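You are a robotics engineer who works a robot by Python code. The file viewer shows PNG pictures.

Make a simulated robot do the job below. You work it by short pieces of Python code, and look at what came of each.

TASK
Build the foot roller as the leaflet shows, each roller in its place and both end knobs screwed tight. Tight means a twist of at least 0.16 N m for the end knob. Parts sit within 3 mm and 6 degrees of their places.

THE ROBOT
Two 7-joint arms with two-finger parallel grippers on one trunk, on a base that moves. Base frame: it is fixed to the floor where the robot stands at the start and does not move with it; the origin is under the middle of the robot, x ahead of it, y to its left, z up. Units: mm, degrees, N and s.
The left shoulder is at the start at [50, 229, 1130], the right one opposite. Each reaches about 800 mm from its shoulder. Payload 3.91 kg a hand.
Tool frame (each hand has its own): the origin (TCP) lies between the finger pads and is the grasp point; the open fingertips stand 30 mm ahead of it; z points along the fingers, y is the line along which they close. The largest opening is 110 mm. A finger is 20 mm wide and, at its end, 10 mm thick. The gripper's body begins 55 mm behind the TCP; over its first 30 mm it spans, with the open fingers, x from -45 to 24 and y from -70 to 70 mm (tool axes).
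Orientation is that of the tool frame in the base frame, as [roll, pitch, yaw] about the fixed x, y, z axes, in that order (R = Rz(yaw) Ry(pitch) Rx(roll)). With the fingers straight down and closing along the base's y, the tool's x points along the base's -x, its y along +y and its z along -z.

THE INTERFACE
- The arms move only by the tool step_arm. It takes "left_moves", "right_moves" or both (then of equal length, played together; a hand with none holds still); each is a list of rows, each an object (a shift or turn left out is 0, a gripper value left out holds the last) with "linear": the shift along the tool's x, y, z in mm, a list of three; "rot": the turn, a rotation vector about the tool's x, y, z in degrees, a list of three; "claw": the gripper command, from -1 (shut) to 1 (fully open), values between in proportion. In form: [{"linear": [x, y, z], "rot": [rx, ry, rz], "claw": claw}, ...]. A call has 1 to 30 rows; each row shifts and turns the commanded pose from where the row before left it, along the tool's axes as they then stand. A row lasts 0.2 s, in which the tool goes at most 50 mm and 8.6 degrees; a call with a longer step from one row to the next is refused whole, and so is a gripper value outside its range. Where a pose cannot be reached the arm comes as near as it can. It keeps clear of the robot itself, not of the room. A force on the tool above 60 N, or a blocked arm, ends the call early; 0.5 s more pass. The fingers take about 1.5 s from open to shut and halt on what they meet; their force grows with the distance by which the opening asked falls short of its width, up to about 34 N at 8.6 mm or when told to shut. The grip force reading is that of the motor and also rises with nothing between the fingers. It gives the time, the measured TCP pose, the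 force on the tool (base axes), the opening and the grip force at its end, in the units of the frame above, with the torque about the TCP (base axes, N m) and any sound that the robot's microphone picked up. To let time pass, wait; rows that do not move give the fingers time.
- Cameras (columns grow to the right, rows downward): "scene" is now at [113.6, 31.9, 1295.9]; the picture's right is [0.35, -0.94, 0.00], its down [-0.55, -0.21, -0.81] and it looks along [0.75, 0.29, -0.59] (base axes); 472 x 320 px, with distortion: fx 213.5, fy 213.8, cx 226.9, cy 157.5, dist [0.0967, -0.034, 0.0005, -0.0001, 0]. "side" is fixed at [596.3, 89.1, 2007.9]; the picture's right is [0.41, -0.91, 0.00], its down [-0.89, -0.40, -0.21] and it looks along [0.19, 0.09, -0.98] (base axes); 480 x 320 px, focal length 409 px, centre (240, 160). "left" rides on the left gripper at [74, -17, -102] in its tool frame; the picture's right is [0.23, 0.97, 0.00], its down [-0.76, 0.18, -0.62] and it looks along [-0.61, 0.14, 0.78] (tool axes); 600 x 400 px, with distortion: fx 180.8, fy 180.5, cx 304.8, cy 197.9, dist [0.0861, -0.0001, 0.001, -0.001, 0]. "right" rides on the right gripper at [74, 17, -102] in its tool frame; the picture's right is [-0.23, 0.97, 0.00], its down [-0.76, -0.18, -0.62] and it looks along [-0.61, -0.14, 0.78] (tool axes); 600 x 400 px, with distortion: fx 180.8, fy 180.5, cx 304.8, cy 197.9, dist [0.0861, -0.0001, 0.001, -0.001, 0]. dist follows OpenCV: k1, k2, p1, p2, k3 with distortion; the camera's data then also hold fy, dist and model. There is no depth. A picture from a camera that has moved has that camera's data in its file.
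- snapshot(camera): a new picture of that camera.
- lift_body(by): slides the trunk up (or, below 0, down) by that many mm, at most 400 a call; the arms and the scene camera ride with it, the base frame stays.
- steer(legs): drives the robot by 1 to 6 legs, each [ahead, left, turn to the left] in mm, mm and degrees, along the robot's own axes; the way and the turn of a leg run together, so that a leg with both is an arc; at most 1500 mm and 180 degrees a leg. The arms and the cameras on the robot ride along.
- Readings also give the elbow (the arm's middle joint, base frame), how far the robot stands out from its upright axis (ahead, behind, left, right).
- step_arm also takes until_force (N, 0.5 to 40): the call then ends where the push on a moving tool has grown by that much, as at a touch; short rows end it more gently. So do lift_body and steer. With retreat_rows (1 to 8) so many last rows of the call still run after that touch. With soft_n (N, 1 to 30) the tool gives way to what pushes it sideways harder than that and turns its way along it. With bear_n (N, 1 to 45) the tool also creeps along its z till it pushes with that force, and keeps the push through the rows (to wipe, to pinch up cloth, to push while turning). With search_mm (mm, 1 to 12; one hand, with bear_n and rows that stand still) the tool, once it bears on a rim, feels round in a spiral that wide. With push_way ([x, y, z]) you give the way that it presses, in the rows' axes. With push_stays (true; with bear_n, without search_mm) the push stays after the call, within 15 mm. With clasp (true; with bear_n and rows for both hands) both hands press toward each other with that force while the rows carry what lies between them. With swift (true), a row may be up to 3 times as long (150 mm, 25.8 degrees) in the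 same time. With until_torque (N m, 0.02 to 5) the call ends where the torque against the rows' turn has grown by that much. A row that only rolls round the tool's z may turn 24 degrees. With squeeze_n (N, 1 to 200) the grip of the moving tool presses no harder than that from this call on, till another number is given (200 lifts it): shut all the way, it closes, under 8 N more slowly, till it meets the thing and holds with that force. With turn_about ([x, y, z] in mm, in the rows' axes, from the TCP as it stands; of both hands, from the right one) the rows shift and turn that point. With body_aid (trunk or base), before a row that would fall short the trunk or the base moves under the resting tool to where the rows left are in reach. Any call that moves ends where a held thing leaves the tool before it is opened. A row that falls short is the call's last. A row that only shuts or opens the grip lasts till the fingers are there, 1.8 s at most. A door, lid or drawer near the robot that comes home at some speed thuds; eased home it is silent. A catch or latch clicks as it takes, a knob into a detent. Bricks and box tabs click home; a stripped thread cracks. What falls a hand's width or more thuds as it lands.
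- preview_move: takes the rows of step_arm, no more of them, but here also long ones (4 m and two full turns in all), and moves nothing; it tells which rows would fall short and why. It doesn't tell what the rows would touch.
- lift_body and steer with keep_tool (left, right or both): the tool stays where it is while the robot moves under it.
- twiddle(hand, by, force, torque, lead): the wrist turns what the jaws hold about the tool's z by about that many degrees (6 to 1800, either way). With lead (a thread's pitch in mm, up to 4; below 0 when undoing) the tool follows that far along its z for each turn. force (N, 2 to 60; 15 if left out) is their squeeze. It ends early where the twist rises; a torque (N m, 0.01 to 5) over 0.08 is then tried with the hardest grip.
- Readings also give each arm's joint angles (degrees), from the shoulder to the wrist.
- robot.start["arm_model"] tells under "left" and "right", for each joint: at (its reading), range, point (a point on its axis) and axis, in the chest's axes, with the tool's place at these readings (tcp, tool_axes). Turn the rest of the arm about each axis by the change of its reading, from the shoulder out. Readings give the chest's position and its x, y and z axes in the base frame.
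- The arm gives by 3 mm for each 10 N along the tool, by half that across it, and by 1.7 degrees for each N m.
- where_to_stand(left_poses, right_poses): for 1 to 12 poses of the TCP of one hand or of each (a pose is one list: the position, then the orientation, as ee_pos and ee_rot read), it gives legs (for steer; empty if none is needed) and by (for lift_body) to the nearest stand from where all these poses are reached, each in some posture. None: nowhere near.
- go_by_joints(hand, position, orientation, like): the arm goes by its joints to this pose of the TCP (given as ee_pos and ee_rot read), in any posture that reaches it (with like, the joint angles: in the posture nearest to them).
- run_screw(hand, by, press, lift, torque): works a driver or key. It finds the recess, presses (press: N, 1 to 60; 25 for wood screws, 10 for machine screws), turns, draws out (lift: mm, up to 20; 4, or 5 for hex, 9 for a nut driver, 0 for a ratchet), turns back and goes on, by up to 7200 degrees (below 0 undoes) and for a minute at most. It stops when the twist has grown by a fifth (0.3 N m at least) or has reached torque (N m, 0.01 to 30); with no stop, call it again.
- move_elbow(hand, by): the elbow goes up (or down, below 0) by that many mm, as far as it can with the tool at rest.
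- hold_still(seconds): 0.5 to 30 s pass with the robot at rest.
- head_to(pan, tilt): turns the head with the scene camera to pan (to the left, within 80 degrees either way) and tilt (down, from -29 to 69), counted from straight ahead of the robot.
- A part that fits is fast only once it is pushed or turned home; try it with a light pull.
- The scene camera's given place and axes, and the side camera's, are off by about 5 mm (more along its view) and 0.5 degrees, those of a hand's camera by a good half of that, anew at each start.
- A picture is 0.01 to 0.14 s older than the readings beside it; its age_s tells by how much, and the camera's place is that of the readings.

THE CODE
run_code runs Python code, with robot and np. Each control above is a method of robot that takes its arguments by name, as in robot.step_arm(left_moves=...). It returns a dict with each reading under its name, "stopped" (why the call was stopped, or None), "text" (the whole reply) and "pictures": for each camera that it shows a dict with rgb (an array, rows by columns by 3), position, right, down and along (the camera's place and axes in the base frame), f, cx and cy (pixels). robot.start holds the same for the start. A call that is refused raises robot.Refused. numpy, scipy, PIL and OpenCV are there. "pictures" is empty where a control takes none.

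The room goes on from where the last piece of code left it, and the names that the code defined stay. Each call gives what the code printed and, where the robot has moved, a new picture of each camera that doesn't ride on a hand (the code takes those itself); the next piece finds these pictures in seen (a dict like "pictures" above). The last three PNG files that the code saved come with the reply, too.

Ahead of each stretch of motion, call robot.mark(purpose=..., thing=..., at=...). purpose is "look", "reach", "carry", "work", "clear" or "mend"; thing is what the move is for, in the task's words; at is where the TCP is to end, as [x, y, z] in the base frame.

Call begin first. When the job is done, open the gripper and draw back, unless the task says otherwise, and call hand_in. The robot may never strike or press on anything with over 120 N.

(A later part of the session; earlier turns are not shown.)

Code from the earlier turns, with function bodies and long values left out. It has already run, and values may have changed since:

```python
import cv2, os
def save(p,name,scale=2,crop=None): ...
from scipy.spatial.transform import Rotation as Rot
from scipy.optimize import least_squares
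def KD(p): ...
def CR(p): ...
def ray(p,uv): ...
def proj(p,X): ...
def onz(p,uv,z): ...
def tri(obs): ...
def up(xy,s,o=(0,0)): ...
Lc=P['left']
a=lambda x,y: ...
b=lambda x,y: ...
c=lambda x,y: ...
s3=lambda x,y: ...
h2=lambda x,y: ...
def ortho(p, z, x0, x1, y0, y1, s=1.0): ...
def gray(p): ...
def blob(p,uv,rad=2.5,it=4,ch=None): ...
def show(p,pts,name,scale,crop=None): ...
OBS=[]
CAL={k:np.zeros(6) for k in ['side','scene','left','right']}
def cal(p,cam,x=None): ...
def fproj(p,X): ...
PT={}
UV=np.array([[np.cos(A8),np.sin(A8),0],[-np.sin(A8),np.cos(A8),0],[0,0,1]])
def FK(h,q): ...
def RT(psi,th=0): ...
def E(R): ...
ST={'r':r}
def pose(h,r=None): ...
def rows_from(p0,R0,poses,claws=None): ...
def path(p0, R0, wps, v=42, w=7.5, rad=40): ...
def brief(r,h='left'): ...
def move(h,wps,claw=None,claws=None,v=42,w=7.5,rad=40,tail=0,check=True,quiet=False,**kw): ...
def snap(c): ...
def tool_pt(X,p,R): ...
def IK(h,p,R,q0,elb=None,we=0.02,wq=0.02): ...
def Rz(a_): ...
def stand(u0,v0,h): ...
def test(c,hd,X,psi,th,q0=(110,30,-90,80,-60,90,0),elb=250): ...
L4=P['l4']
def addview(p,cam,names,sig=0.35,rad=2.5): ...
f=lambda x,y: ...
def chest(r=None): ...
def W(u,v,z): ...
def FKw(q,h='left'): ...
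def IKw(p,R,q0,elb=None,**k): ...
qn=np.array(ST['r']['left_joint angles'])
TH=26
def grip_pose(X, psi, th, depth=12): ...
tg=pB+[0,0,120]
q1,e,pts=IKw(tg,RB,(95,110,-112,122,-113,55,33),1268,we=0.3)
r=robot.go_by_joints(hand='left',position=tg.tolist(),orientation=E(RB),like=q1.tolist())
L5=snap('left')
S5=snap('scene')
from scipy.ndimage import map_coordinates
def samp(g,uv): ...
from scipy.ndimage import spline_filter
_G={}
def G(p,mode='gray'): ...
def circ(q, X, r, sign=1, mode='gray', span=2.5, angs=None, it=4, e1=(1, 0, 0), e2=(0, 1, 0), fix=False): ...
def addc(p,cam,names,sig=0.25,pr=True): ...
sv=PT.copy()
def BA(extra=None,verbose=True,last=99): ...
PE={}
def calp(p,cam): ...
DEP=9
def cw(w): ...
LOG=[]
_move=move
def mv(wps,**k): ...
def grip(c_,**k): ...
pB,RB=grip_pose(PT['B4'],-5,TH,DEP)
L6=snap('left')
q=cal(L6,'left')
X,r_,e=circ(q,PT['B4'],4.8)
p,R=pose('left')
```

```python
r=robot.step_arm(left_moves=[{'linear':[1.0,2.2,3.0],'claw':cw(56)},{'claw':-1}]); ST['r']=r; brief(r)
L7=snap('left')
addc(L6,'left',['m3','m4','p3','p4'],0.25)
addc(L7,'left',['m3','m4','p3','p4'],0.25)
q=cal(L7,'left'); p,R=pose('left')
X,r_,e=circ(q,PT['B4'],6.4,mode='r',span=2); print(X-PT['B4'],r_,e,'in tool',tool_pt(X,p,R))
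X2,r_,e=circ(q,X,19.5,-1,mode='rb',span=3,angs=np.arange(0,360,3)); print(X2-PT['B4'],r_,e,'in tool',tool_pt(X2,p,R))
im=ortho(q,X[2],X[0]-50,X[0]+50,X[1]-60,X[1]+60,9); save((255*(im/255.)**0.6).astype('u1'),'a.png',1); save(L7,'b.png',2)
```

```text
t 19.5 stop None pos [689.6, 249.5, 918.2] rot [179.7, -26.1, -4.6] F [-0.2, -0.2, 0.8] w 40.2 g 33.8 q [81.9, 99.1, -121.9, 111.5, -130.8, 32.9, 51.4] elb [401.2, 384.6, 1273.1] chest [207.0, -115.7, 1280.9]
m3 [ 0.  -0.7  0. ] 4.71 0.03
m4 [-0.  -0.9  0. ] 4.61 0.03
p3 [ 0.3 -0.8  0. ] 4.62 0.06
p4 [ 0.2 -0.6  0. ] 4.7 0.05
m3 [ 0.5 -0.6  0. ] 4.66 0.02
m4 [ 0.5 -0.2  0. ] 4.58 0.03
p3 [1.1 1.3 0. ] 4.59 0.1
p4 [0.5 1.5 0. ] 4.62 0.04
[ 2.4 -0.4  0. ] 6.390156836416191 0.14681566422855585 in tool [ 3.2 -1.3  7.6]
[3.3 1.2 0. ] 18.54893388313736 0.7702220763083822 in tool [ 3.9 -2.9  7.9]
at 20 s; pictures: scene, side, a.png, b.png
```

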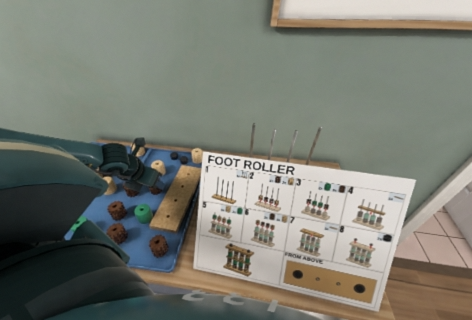

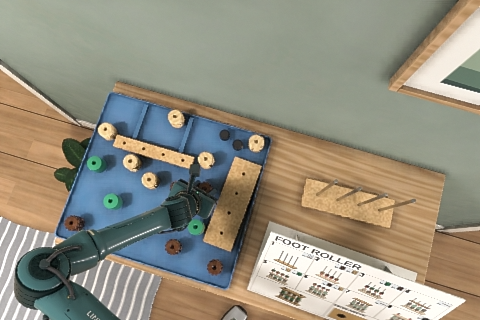

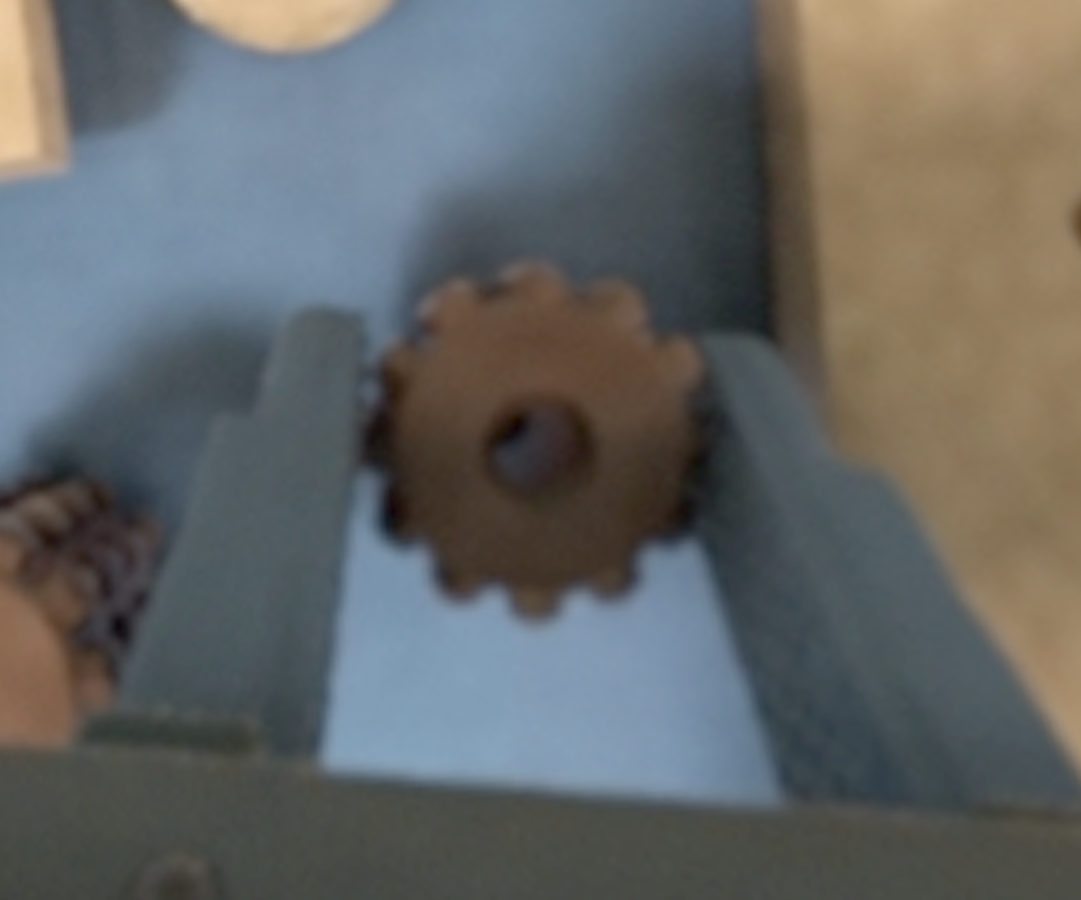

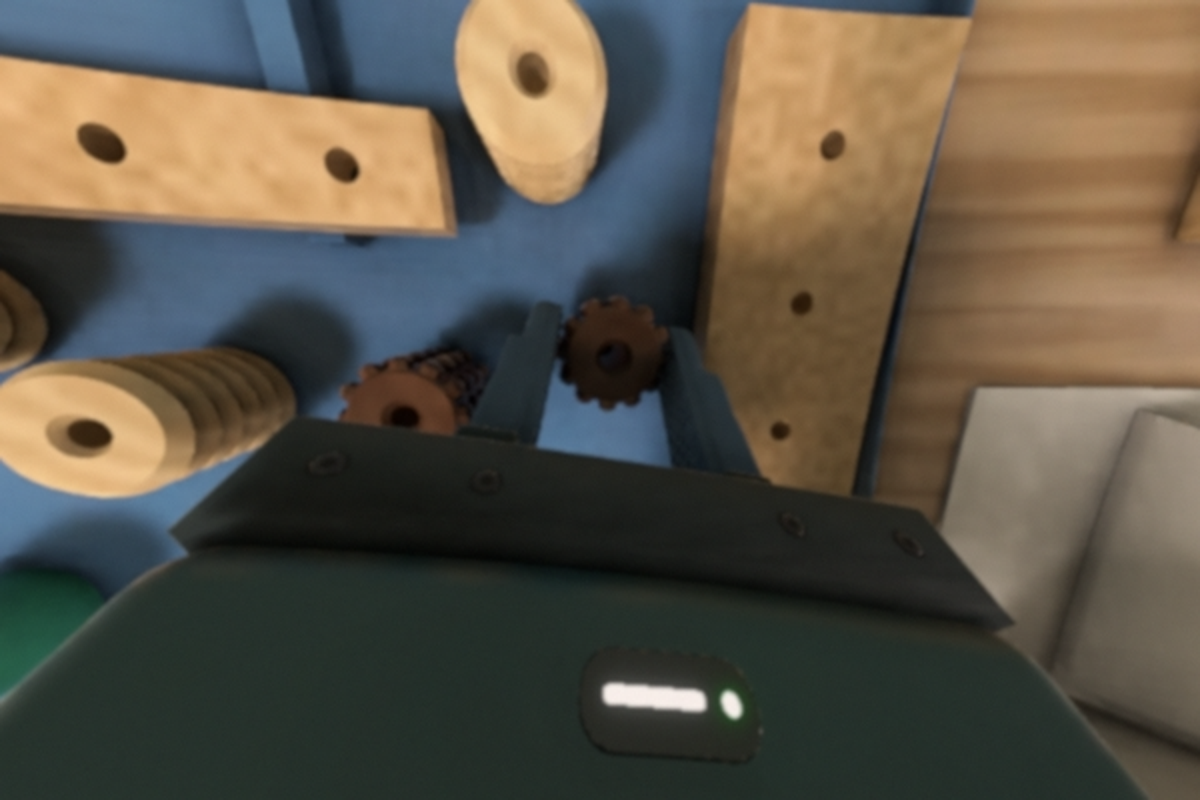

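```python
import time
t=time.time(); BA(last=4); print(time.time()-t)
CAM_T=tool_pt(Lc['position'],*pose('left',robot.start)); CAM_R=pose('left',robot.start)[1].T@CR(Lc); print(CAM_T,np.round(CAM_R,3).tolist())
def tool_from_cam(q):
    Rc_=CAM_R@Rot.from_rotvec(np.radians(CAL['left'][3:])).as_matrix(); tc=CAM_T+CAM_R@CAL['left'][:3]
    Rt=np.array([q['right'],q['down'],q['along']]).T@Rc_.T
    return q['position']-Rt@tc,Rt
for p_ in (L5,L6,L7):
    a_,b_=tool_from_cam(calp(p_,'left')); a0,b0=tool_from_cam(cal(p_,'left')); print('true',a_,np.round(E(b_),2).tolist(),'read',a0,np.round(E(b0),2).tolist())
print(FKw([88.3, 110.5, -104.8, 121.6, -112.7, 53.3, 33.2])[0]+[0.4,0.9,2.4],FKw([81.9, 100.1, -121.5, 111.7, -129.7, 32.7, 49.4])[0],FKw(ST['r']['left_joint angles'])[0])
PSI=9.9
def place_pose(rod,ztop,held,psi=PSI,th=TH):
    R=RT(psi,th); X=np.array([rod[0],rod[1],ztop]); return X-R@held,R
held=np.array([3.2,-1.3,7.6])
p0,R0=pose('left'); pH,RH=place_pose(PT['r2'],PT['r2'][2]+48+28,held)
wps=[(p0+[0,0,60],R0),(W(770,60,1175),RT(5,TH)),(pH+[0,0,12],RH),(pH,RH),(pH-[0,0,180],RH)]
ps=path(p0,R0,wps); print(len(ps),robot.preview_move(left_moves=rows_from(p0,R0,ps))['text'])
```

```text
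('left', [], 0.11) [0.16, -0.46, 0.6, -0.02, -0.0, 0.01]
('scene', [], 0.17) [-0.24, -0.07, 0.09, -0.03, -0.0, 0.01]
('left', [], 0.04) [-0.59, -0.36, 0.29, 0.02, -0.03, 0.01]
('left', [], 0.03) [0.48, 0.7, -0.64, -0.03, 0.01, 0.06]
side [-1.71, 1.14, -0.79, 0.06, -0.34, -0.12]
scene [1.88, 2.1, -5.11, -0.27, 0.21, -0.25]
left [0.16, -0.02, 2.17, -0.23, -0.02, 0.23]
right [-0.08, 0.7, 1.16, -0.16, 0.26, -0.03]
3.2555832862854004
[  74.6  -16.6 -101.3] [[0.228, -0.763, -0.605], [0.974, 0.179, 0.141], [0.001, -0.621, 0.784]]
true [ 684.7  251.  1033.4] [-179.91, -25.69, -5.31] read [ 684.4  251.2 1034. ] [-179.91, -25.71, -5.3]
true [683.5 254.5 919.5] [179.61, -25.89, -5.14] read [683.3 253.8 920. ] [179.58, -25.88, -5.11]
true [685.7 251.5 917.5] [179.62, -25.85, -4.7] read [686.2 252.  916.7] [179.65, -25.87, -4.66]
[ 688.   249.9 1033.4] [686.2 252.4 921. ] [688.  249.2 918.4]
19 every row is in reach
at 20 s; pictures: scene, side
```

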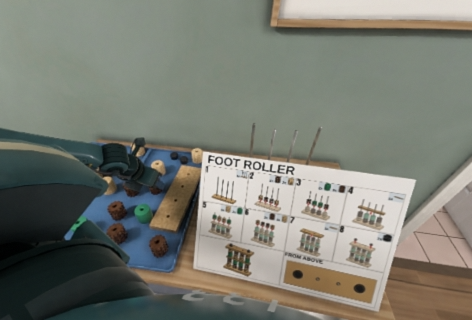

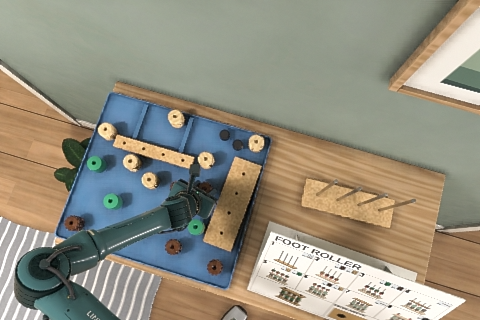

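```python
rd=[(Lc,[330.7,253.4,1185.3],[-180,0.1,179.9]),(L4,[603.3,10.2,1337.5],[-180.0, 0.1, 159.9]),(L5,[687.8, 248.4, 1032.7],[-179.8, -25.8, -5.2]),(L6,[685.6, 253.0, 920.6],[179.6, -26.0, -5.1]),(L7,[689.6, 249.5, 918.2],[179.7, -26.1, -4.6])]
for p_,t_,e_ in rd:
    R_=Rot.from_euler('xyz',e_,degrees=True).as_matrix(); d=R_.T@(p_['position']-t_)
    print(d,'world diff',R_@(d-[74,-17,-102]),np.round(Rot.from_matrix(R_.T@CR(p_)@CAM_R.T).as_rotvec(degrees=True),2).tolist())
for i in range(3):
    r_=robot.snapshot(camera='left'); print(r_['pictures']['left']['position'],r_['pictures']['left']['age_s'],r_.get('left_ee_pos'))
print(r_['text'])
```

```text
[  74.6  -16.6 -101.3] world diff [-0.6  0.4 -0.7] [0.0, 0.0, 0.0]
[  72.9  -16.1 -102.8] world diff [1.3 0.5 0.8] [-0.1, -0.06, -0.07]
[  72.1  -19.2 -103.9] world diff [-2.3  2.4  0.9] [-0.15, -0.09, 0.09]
[  72.4  -17.3 -101.7] world diff [-1.2  0.4 -1. ] [-0.03, -0.12, 0.01]
[  71.1  -18.9 -101.2] world diff [-2.1  2.1 -2. ] [-0.08, -0.23, 0.05]
[ 710.5  267.3 1040.3] 0.025 None
[ 710.5  267.3 1040.3] 0.025 None
[ 710.5  267.3 1040.3] 0.025 None
taken
at 20 s; pictures: none, as the robot has not moved
```

```python
robot.mark(purpose='carry',thing='brown roller',at=place_pose(PT['r2'],1000,held)[0].tolist())
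p0,R0=pose('left'); pH,RH=place_pose(PT['r2'],PT['r2'][2]+48+28,held)
pV=pH+W(-38,10,12)
mv([(p0+[0,0,90],R0),(W(755,50,1200),RT(5,TH)),(pV,RH)],rad=70)
L8=snap('left'); S8=snap('scene')
q=cal(L8,'left'); pts={k:fproj(q,X)[0] for k,X in PT.items()}
pts.update({k+'b':fproj(q,[*PT[k][:2],877])[0] for k in ('r1','r2','r3','r4')})
show(L8,pts,'a.png',5,(170,60,470,240)); save(L8,'b.png',2); save(S8,'c.png',3)
```

```text
t 22.9 stop None pos [777.5, -94.3, 1190.7] rot [-179.9, -26.1, 9.4] F [-0.1, -0.4, -1.7] w 40.2 g 33.8 q [100.0, 42.0, -88.6, 101.5, -107.3, 95.7, 86.7] elb [624.8, 181.5, 1324.1] chest [206.6, -115.2, 1281.2]
   err [-0.9 -0.9 -0.1] [0.11, -0.08, -0.46] rows 14
at 23 s; pictures: scene, side, a.png, b.png, c.png
```

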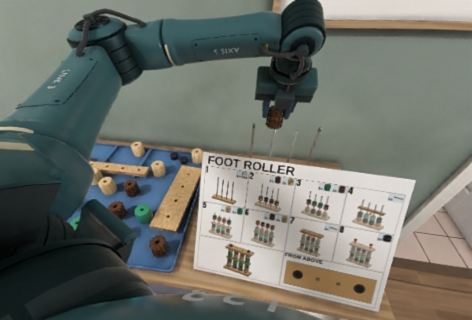

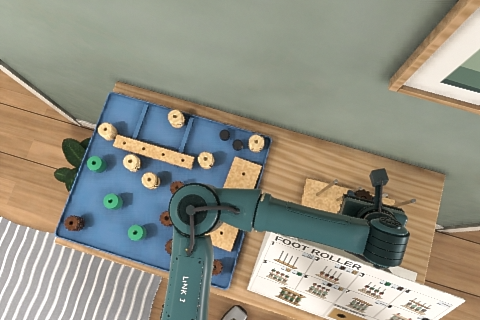

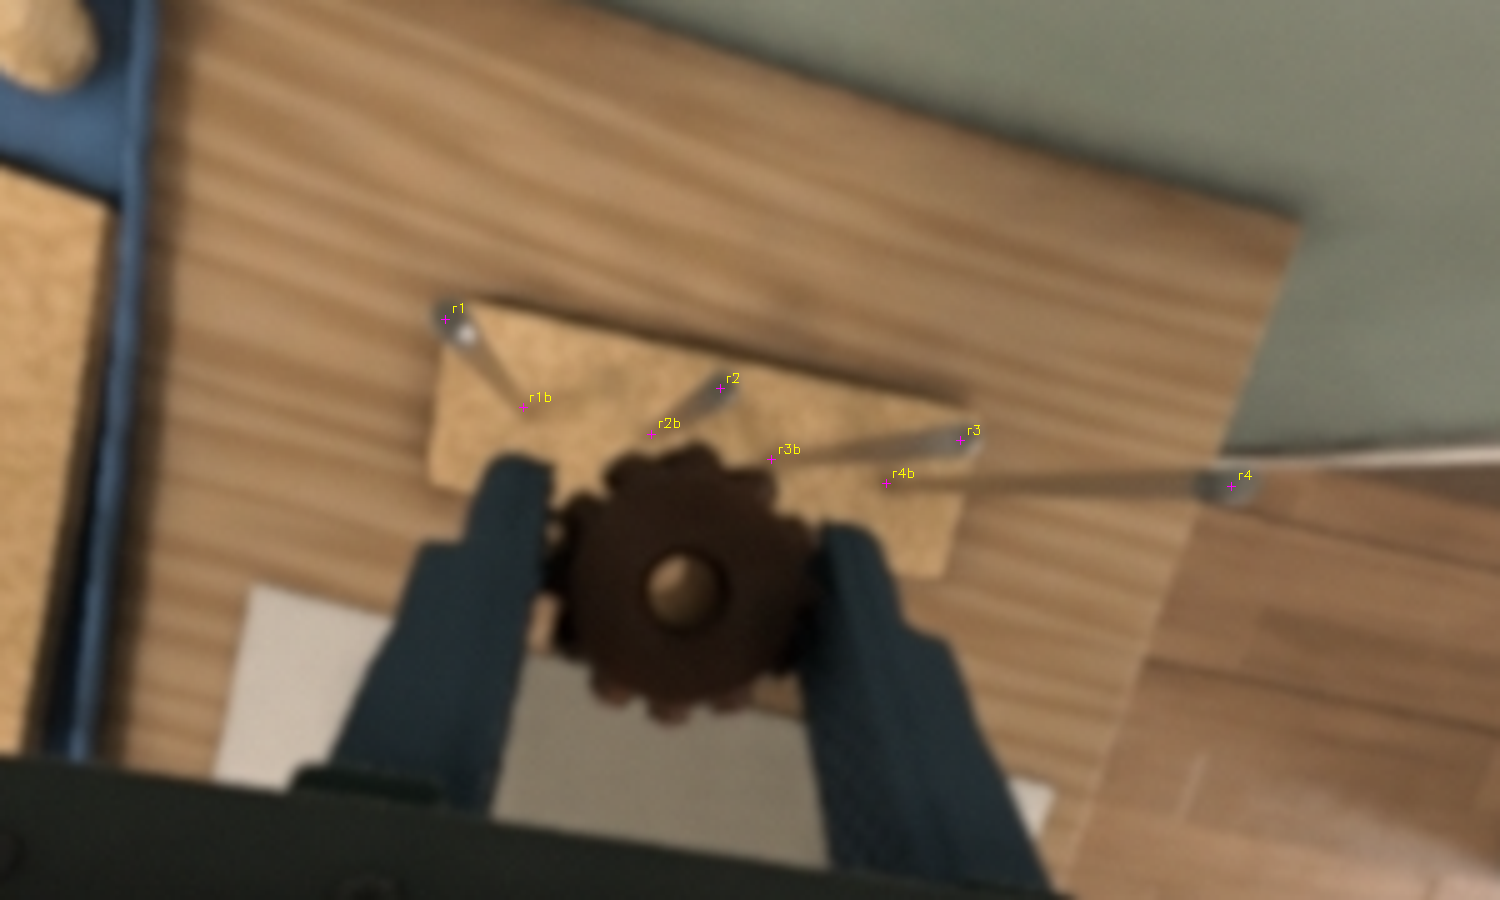

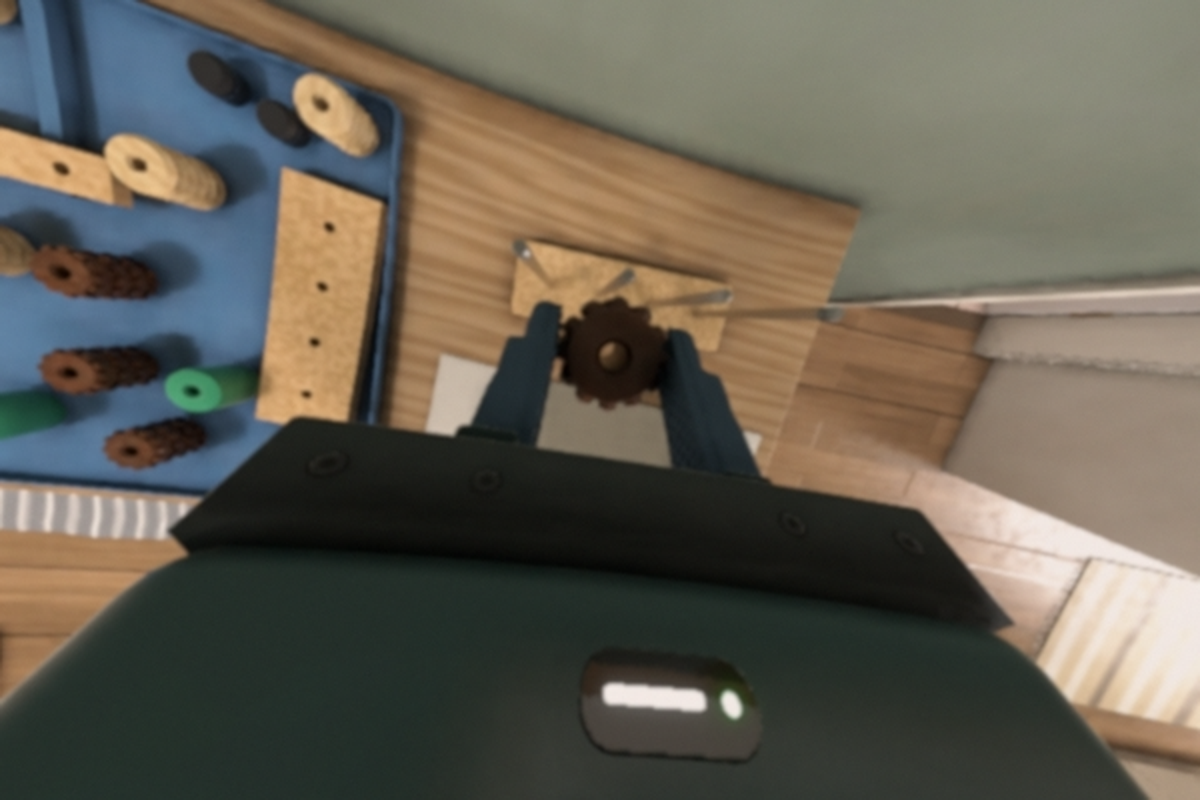

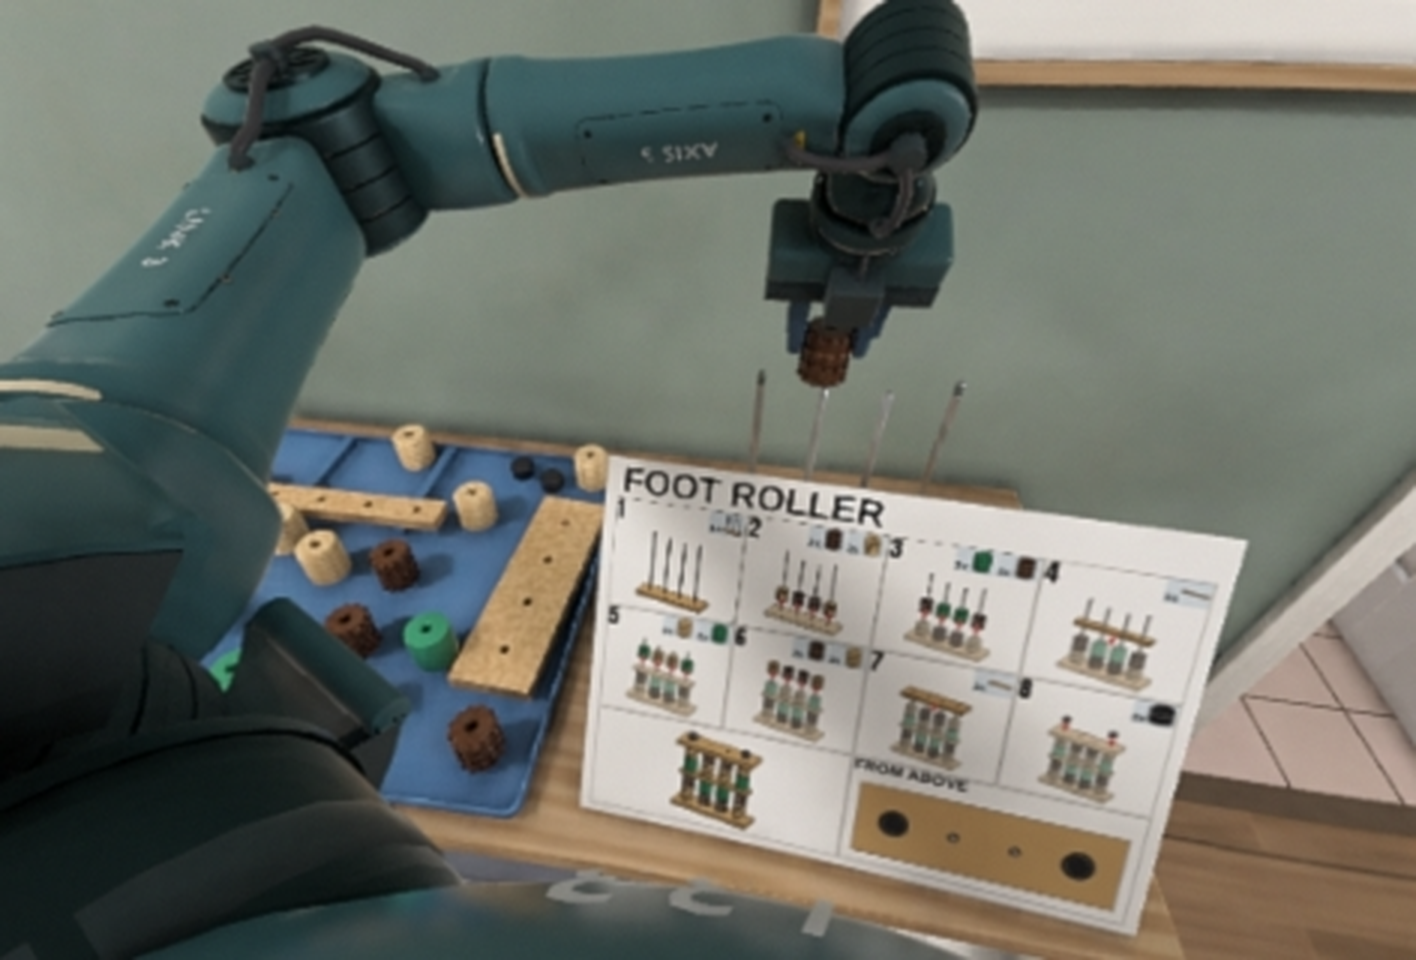

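```python
addc(L8,'left',['p1','p2','p3','p4','m4','T1','T2','G1','B5','B3','B1'],0.3)
BA(last=1)
def patch(q,X,half=15,s=12,gam=1.0,mark=True,rads=(4,)):
    im=ortho(q,X[2],X[0]-half,X[0]+half,X[1]-half,X[1]+half,s).astype(float)
    lo,hi=np.percentile(im,[0.5,99.7]); im=(255*np.clip((im-lo)/(hi-lo),0,1)**gam).astype('u1').copy()
    if mark:
        c0=int(half*s); cv2.drawMarker(im,(c0,c0),(255,0,255),cv2.MARKER_CROSS,9,1)
        for rr in rads:
            for an in np.radians(np.arange(0,360,15)): cv2.circle(im,(int(c0+rr*s*np.cos(an)),int(c0+rr*s*np.sin(an))),1,(255,0,255),-1)
    return im
q=calp(L8,'left')
save(np.vstack([np.hstack([patch(q,PT[k]) for k in ('r1','r2','r3','r4')]),np.hstack([patch(q,np.r_[PT[k][:2],877]) for k in ('r1','r2','r3','r4')])]),'a.png',1)
for k in ('r1','r2','r3','r4'): print(k,PT[k])
```

```text
p1 [-2.   0.9  0. ] 3.63 0.09
p2 [-1.9  0.7  0. ] 3.7 0.05
p3 [-1.6  0.8  0. ] 3.78 0.12
p4 [-1.1  0.6  0. ] 3.71 0.03
m4 [-1.7  1.6  0. ] 4.17 0.05
T1 [-1.2  0.1  0. ] 4.58 0.22
T2 [-0.9  0.2  0. ] 4.19 0.14
G1 [-2.6  2.2  0. ] 4.89 0.15
B5 [-1.8  1.   0. ] 4.86 0.21
B3 [-2.2  1.1  0. ] 4.18 0.15
B1 [-9.1 -5.5  0. ] 2.21 0.19
('left', [('G1', 0.7), ('B1', 4.0)], 0.87) [-0.19, -0.3, 0.44, 0.06, 0.06, 0.06]
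side [-1.46, 1.16, -1.62, 0.07, -0.34, -0.09]
scene [1.86, 2.79, -5.42, -0.25, 0.23, -0.24]
left [-0.31, -0.34, 2.47, -0.2, 0.03, 0.29]
right [-0.41, 0.4, 0.97, -0.17, 0.25, -0.01]
r1 [ 812.8  -37.9 1111.7]
r2 [ 823.6  -96.1 1097. ]
r3 [ 833.3 -153.2 1098. ]
r4 [ 843.  -209.3 1113.1]
at 23 s; pictures: a.png
```

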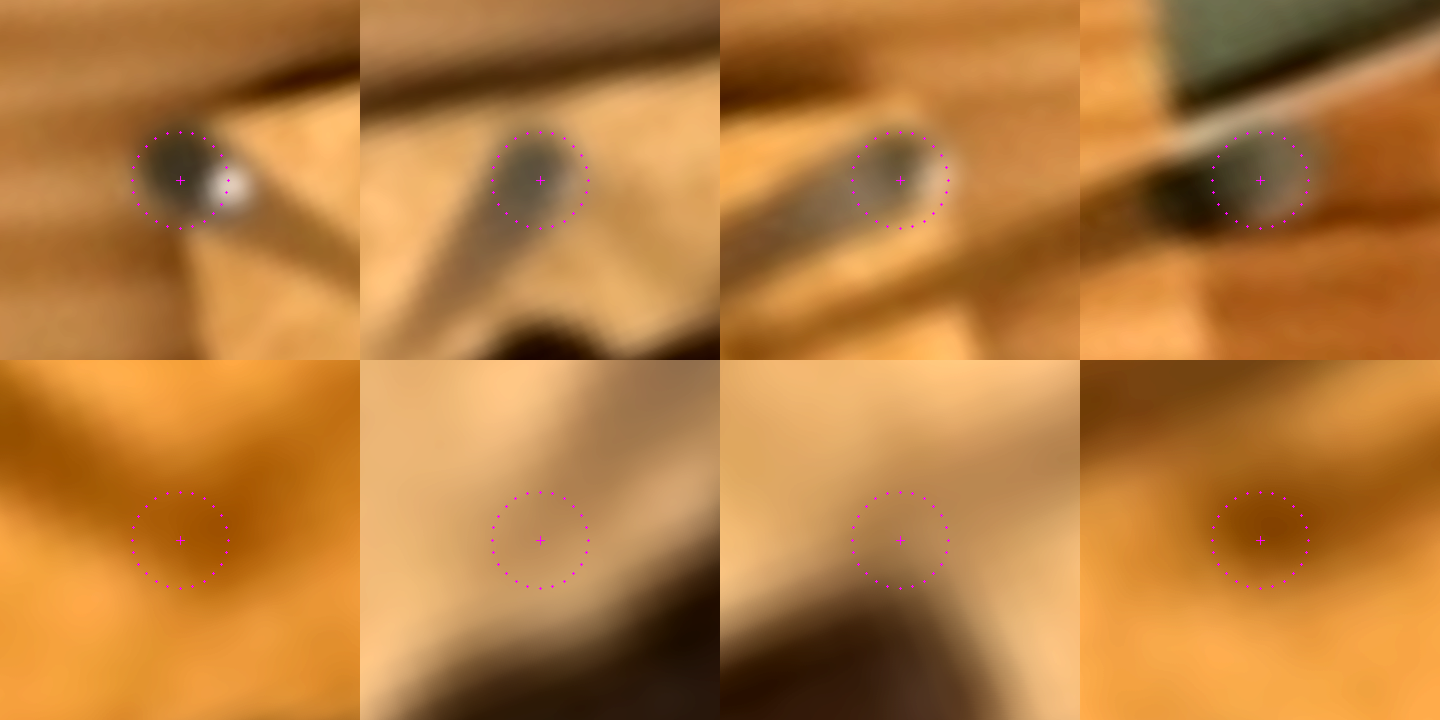

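```python
OBS[:]=[o for o in OBS if not(o[0] is L8 and o[2] in('B1',))]
q=calp(L8,'left')
for k,d in {'r1':(.5,-.25),'r2':(.6,0),'r3':(.3,-.4),'r4':(.6,-1.4)}.items(): OBS.append((L8,'left',k,fproj(q,PT[k]+[*d,0])[0],0.35))
def rodc(X):
    R_=np.array([X['r%d'%i] for i in (1,2,3,4)]); d=np.diff(R_[:,:2],axis=0); pit=np.linalg.norm(X['p4']-X['p1'])/3
    return np.r_[(d[0]-d[1])/.1,(d[1]-d[2])/.1,(R_[0,2]-R_[3,2])/.2,(R_[1,2]-R_[2,2])/.2,(np.linalg.norm(d[1])-pit)/.1,(np.linalg.norm(X['m4']-X['m1'])/3-pit)/.1]
BA(rodc,last=1)
for k in ('r1','r2','r3','r4','B5','T1'): print(k,PT[k])
d=PT['r1']-PT['r4']; PSI=np.degrees(np.arctan2(d[1],d[0]))-90; print(PSI,np.linalg.norm(d)/3)
def CM(q): return np.array([q['right'],q['down'],q['along']]).T
def to_cam(q,X): return CM(q).T@(X-q['position'])
def to_w(q,Xc): return CM(q)@Xc+q['position']
q7=calp(L7,'left'); X,r_,e=circ(q7,onz(q7,(306.5,177),PT['B4'][2]),6.4,mode='r',span=2); Xc=to_cam(q7,X); print(Xc,r_,e)
q=calp(L8,'left'); Xw=to_w(q,Xc); X8,r_,e=circ(q,Xw,17.5,-1,span=2); print(Xw,X8-Xw,r_,e)
HR=48
p0,R0=pose('left'); tgt=PT['r2']+[0,0,HR+8]
Rn=RT(PSI,TH); hl=R0.T@(Xw-p0); pn=tgt-Rn@hl
mv([(p0*0.3+pn*0.7+[0,0,8],Rn),(pn,Rn)],v=25)
L9=snap('left'); q=cal(L9,'left'); Xw=to_w(q,Xc); print('roller top',Xw,'off',Xw-PT['r2'])
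pts={k:fproj(q,X)[0] for k,X in PT.items()}; pts['h']=fproj(q,Xw)[0]
show(L9,pts,'a.png',6,(190,100,450,240)); save(snap('scene'),'b.png',10,(235,85,335,170))
```

```text
('left', [], 0.17) [-0.17, -0.35, 0.86, 0.08, 0.04, 0.02]
side [-1.47, 0.26, -1.64, 0.02, -0.34, -0.09]
scene [1.56, 2.19, -5.75, -0.3, 0.27, -0.24]
left [-0.11, -0.19, 2.95, -0.16, 0.01, 0.27]
right [-0.17, 0.32, 1.26, -0.16, 0.24, -0.02]
r1 [ 813.2  -38.7 1112.5]
r2 [ 823.4  -95.9 1098. ]
r3 [ 833.5 -153.1 1098.1]
r4 [ 843.6 -210.3 1112.6]
B5 [666.3 318.9 911.2]
T1 [873.7 175.  911.3]
10.0449952034363 58.095080189244754
[  1.4 -13.8 128.2] 6.466389306305477 0.14838463174820582
[ 784.4  -92.1 1184.1] [ 0.  -0.1  0. ] 17.377702509699166 0.07008064511119372
t 24.0 stop None pos [816.2, -97.0, 1159.8] rot [-179.8, -25.9, 10.5] F [-0.1, -0.2, -0.5] w 40.2 g 34.2 q [96.4, 39.4, -90.2, 92.7, -110.7, 90.8, 82.9] elb [629.1, 166.8, 1307.5] chest [206.7, -115.4, 1281.2]
   err [-0.4  1.2 -0.9] [0.16, 0.13, 0.54] rows 4
roller top [ 823.2  -94.9 1153.1] off [-0.2  1.  55.1]
at 24 s; pictures: scene, side, a.png, b.png
```

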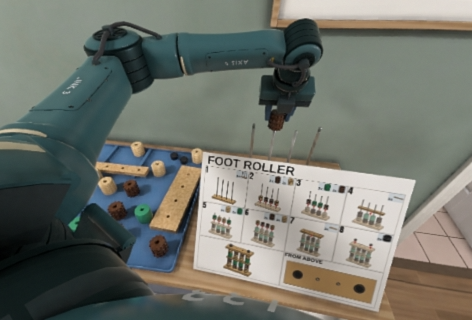

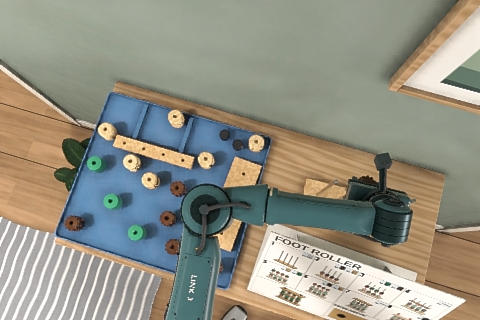

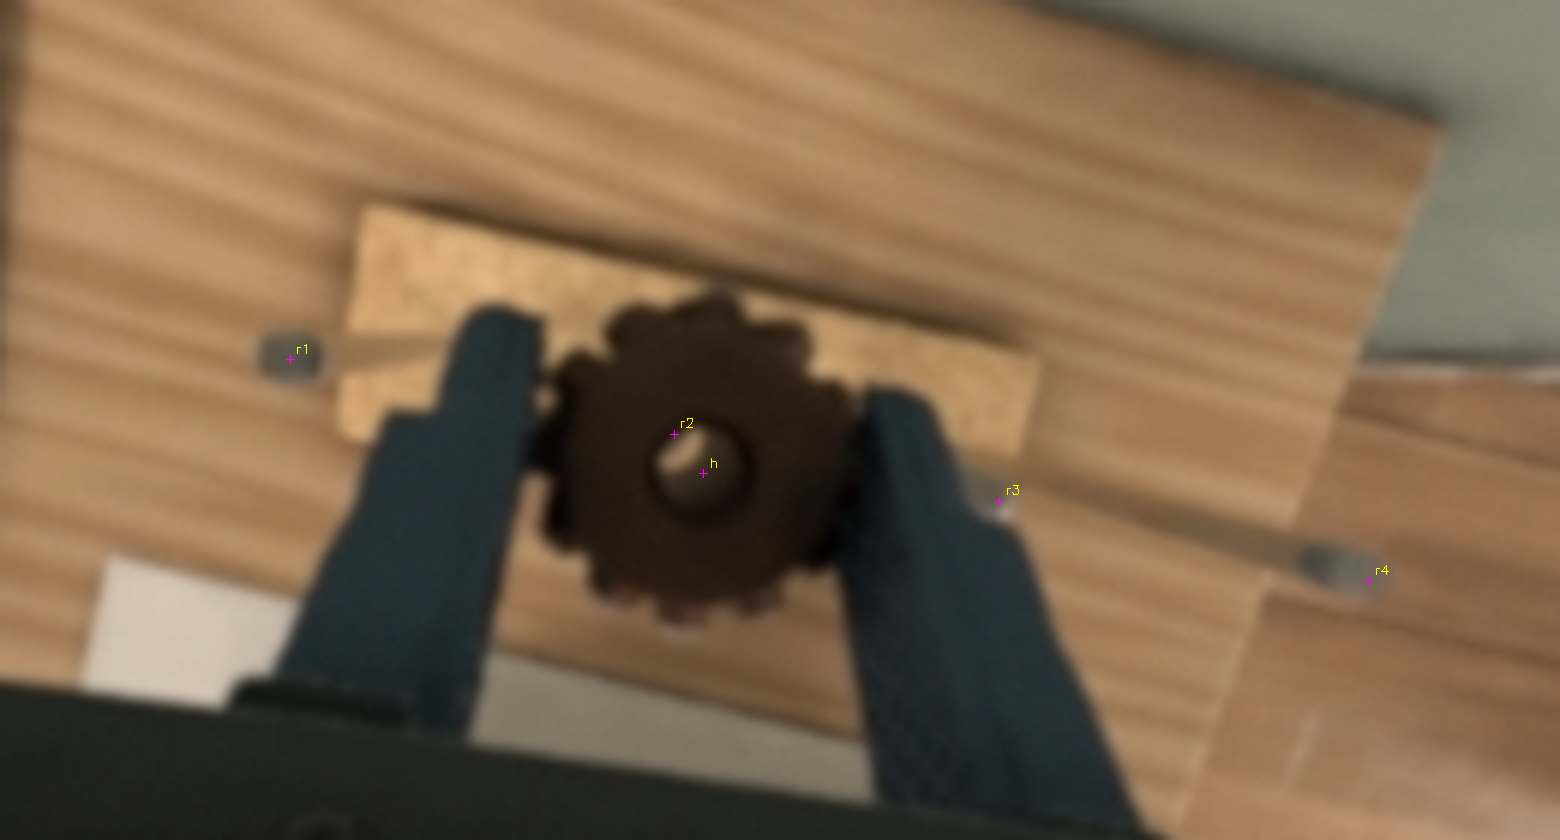

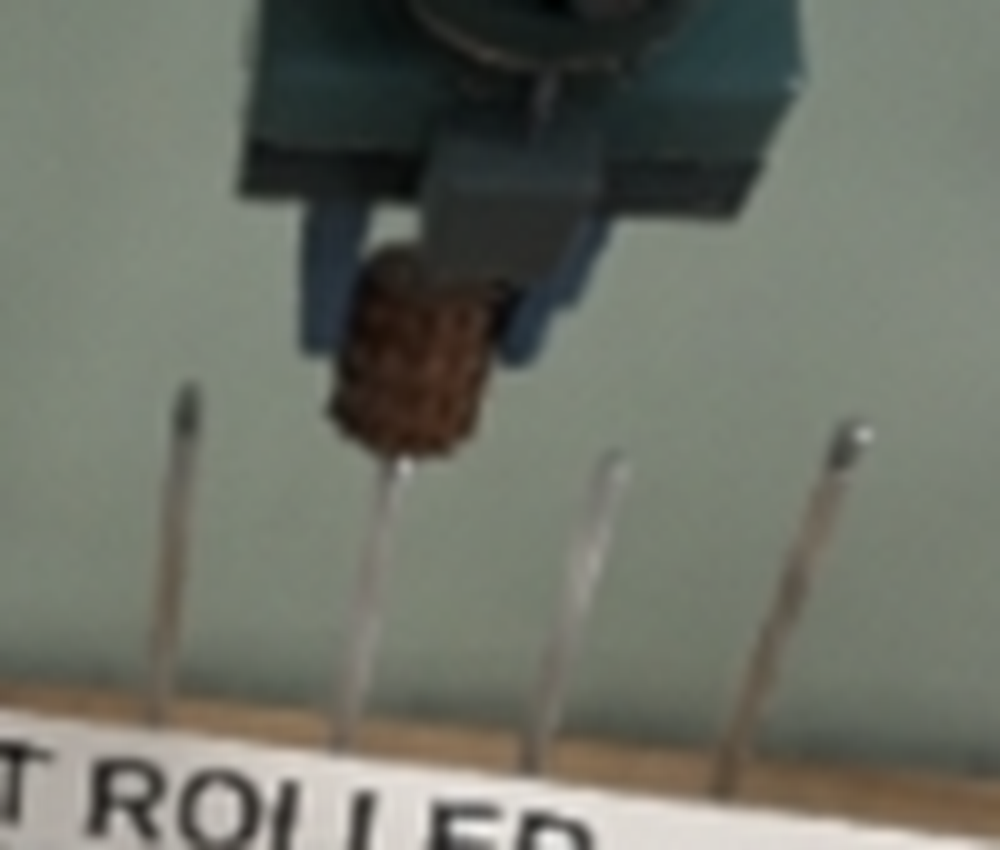

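```python
def tipfit(q,k,r=3.9):
    X=PT[k]; d=X-q['position']; a0=np.degrees(np.arctan2(d[1],d[0]))
    return circ(q,X,r,1,'rb',2.5,np.arange(-110,111,10)+a0,it=5,fix=True)
for nm,q in (('L8',calp(L8,'left')),('L9',cal(L9,'left'))):
    for k in ('r1','r2','r3','r4'):
        X,r_,e=tipfit(q,k); print(nm,k,X-PT[k],round(e,2))
q=cal(L9,'left')
for k in ['p1','p2','p3','p4']:
    X,r_,e=circ(q,PT[k],4.2); print(k,X-PT[k],round(e,2))
save(np.hstack([patch(q,PT[k]) for k in ('r1','r2','r3','r4')]),'a.png',1)
```

```text
L8 r1 [-0.1 -0.2  0. ] 0.11
L8 r2 [-0.   0.4  0. ] 0.13
L8 r3 [0.3 0.2 0. ] 0.1
L8 r4 [-0.  0.  0.] 0.35
L9 r1 [-0.1  0.7  0. ] 0.06
L9 r2 [-0.1  2.3  0. ] 0.43
L9 r3 [0.  1.7 0. ] 0.14
L9 r4 [0.2 1.  0. ] 0.2
p1 [-0.1  0.9  0. ] 0.15
p2 [-0.2  0.7  0. ] 0.15
p3 [-0.3  0.6  0. ] 0.09
p4 [-0.3  0.6  0. ] 0.05
at 24 s; pictures: a.png
```

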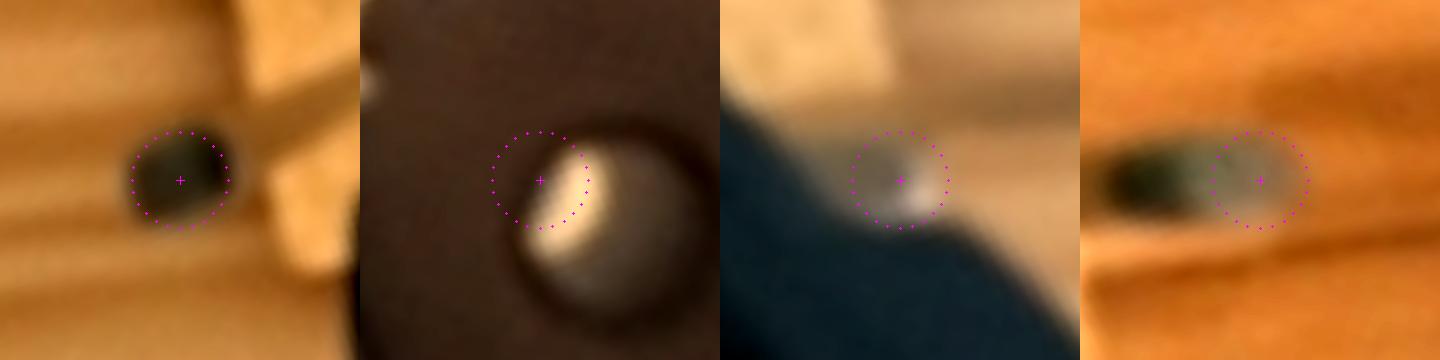

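```python
def shift(d,n=1,claw=None,**k):
    p0,R0=pose('left'); l=(R0.T@np.array(d,float)/n).tolist()
    rows=[dict(linear=l,**({} if claw is None else {'claw':claw})) for _ in range(n)]
    r=robot.step_arm(left_moves=rows,**k); ST['r']=r; brief(r); return r
p0,R0=pose('left'); Rtrue=RT(PSI,TH)
rows=[{'linear':(Rtrue.T@np.array([0.1,-0.2,-5])).tolist()}]+[{'linear':(Rtrue.T@np.array([0,0,-5])).tolist()}]*5+[{'linear':(Rtrue.T@np.array([0,0,-10])).tolist()}]*7
r=robot.step_arm(left_moves=rows,until_force=4); ST['r']=r; brief(r); print(r['text'])
L10=snap('left'); q=cal(L10,'left'); Xw=to_w(q,Xc); print('roller top',Xw,'off',Xw-PT['r2'])
pts={k:fproj(q,X)[0] for k,X in PT.items()}; pts['h']=fproj(q,Xw)[0]
show(L10,pts,'a.png',2.5,(0,0,600,280)); save(snap('scene'),'b.png',5,(180,40,380,220))
```

```text
t 28.4 stop None pos [815.0, -98.7, 1060.6] rot [-179.8, -25.9, 10.4] F [-0.2, -0.4, -0.5] w 40.2 g 33.6 q [86.5, 39.2, -94.1, 92.7, -119.1, 82.0, 87.5] elb [631.4, 167.5, 1262.0] chest [206.7, -115.4, 1281.2]
time: 28.4
left_ee_pos: [815.0, -98.7, 1060.6]
left_ee_rot: [-179.8, -25.9, 10.4]
left_ft_force: [-0.2, -0.4, -0.5]
left_ft_torque: [0.03, 0.01, -0.02]
left_width: 40.2
left_grip_force: 33.6
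left_joint angles: [86.5, 39.2, -94.1, 92.7, -119.1, 82.0, 87.5]
left_elbow: [631.4, 167.5, 1262.0]
right_ee_pos: [248.0, -555.7, 1103.3]
right_ee_rot: [-179.8, -14.9, 150.0]
right_ft_force: [0.0, 0.7, 0.0]
right_ft_torque: [0.02, 0.01, -0.01]
right_width: 110.1
right_grip_force: 0.2
right_joint angles: [101.8, 110.5, -97.8, 137.4, -81.2, 107.1, -141.0]
right_elbow: [-7.8, -598.5, 1262.7]
left joints allow a turn about the tool's z of: [260.0, -90.0]
trunk travel left (down, up): [-503.0, 0.0]
robot x, y, heading: [203.5, -116.0, -20.1]
stands out: [600.0, 295.0, 473.0, 588.0]
chest position: [206.7, -115.4, 1281.2]
chest axes: [[0.9399, -0.3413, -0.0001], [0.3413, 0.9399, 0.0], [0.0001, 0.0, 1.0]]
head pan, tilt: [36.1, 42.0]
roller top [ 821.9  -96.2 1051.2] off [ -1.4  -0.3 -46.9]
at 28 s; pictures: scene, side, a.png, b.png
```

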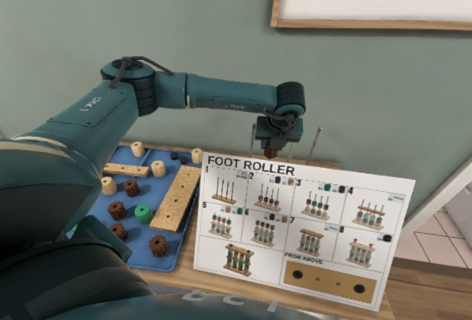

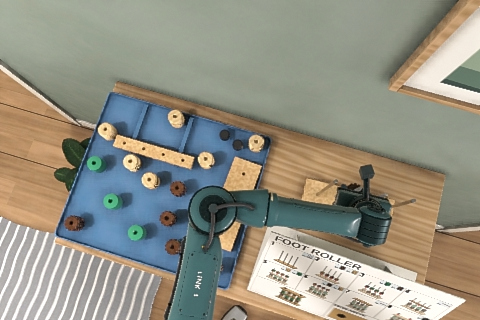

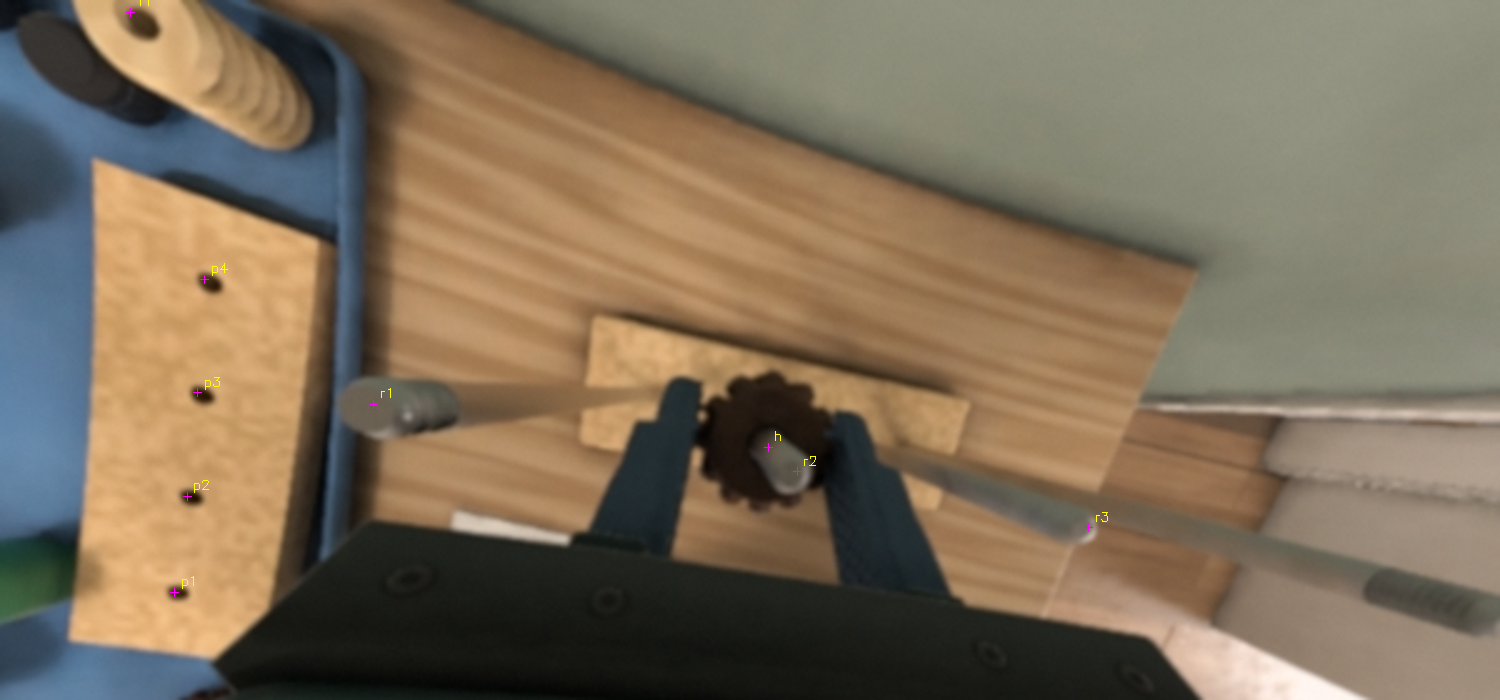

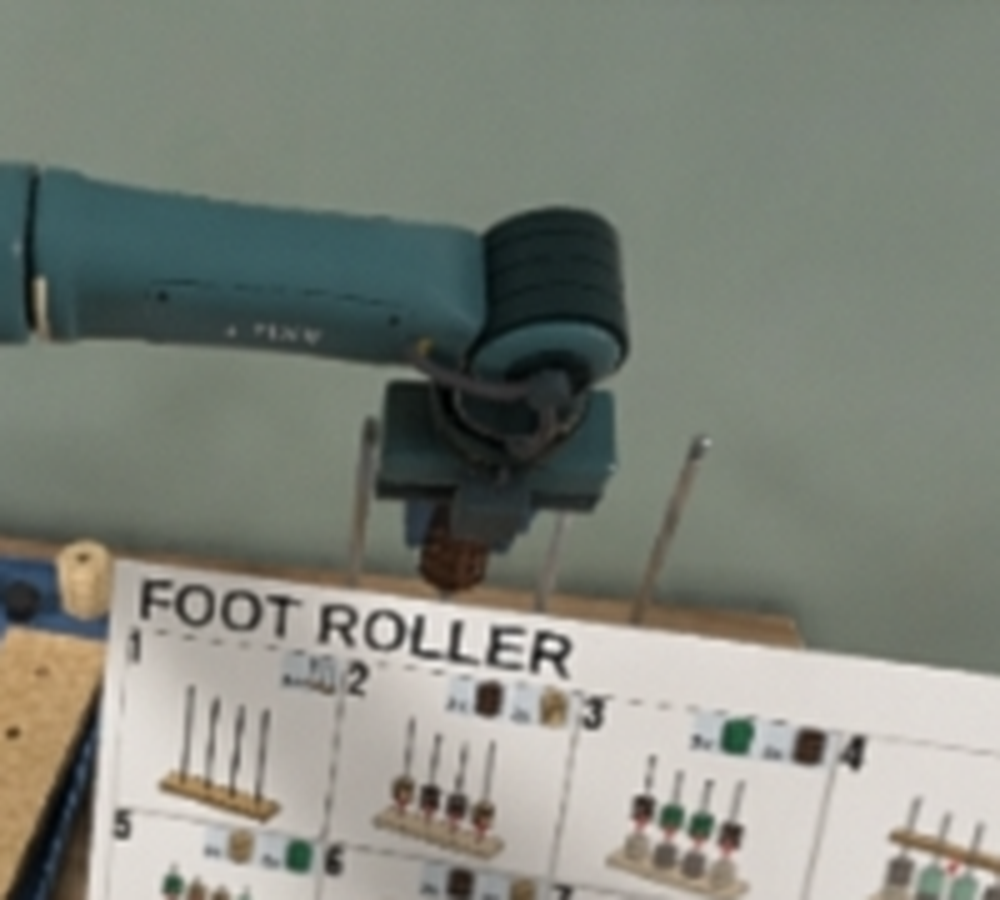

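```python
rows=[{'linear':(Rtrue.T@np.array([0,0,-10.3])).tolist()}]*6
r=robot.step_arm(left_moves=rows,until_force=4); ST['r']=r; brief(r)
L11=snap('left'); q=cal(L11,'left'); Xw=to_w(q,Xc); print('roller top',Xw,'off',Xw-PT['r2'])
save(L11,'a.png',2.5,(0,0,600,300)); save(snap('scene'),'b.png',5,(180,40,380,220))
if r['stopped'] is None:
    robot.mark(purpose='clear',thing='brown roller',at=r['left_ee_pos'])
    r=grip(cw(58)); print([l for l in r['text'].split('\n') if 'sound' in l or 'thud' in l])
    L12=snap('left'); save(L12,'c.png',2.5,(0,0,600,300))
```

```text
t 31.2 stop None pos [815.5, -98.5, 996.5] rot [-180.0, -26.0, 10.4] F [0.3, -0.8, -0.5] w 40.2 g 33.6 q [81.0, 37.6, -97.6, 89.5, -123.9, 75.6, 90.1] elb [628.8, 159.6, 1237.9] chest [206.7, -115.4, 1281.2]
roller top [822.6 -96.8 991. ] off [  -0.7   -0.9 -107. ]
t 32.0 stop None pos [815.4, -98.5, 996.5] rot [-180.0, -26.0, 10.4] F [0.2, 1.0, -0.7] w 58.5 g 0.1 q [81.0, 37.6, -97.6, 89.5, -123.9, 75.6, 90.1] elb [632.9, 161.6, 1236.7] chest [206.6, -115.3, 1281.2]
[]
at 32 s; pictures: scene, side, a.png, b.png, c.png
```

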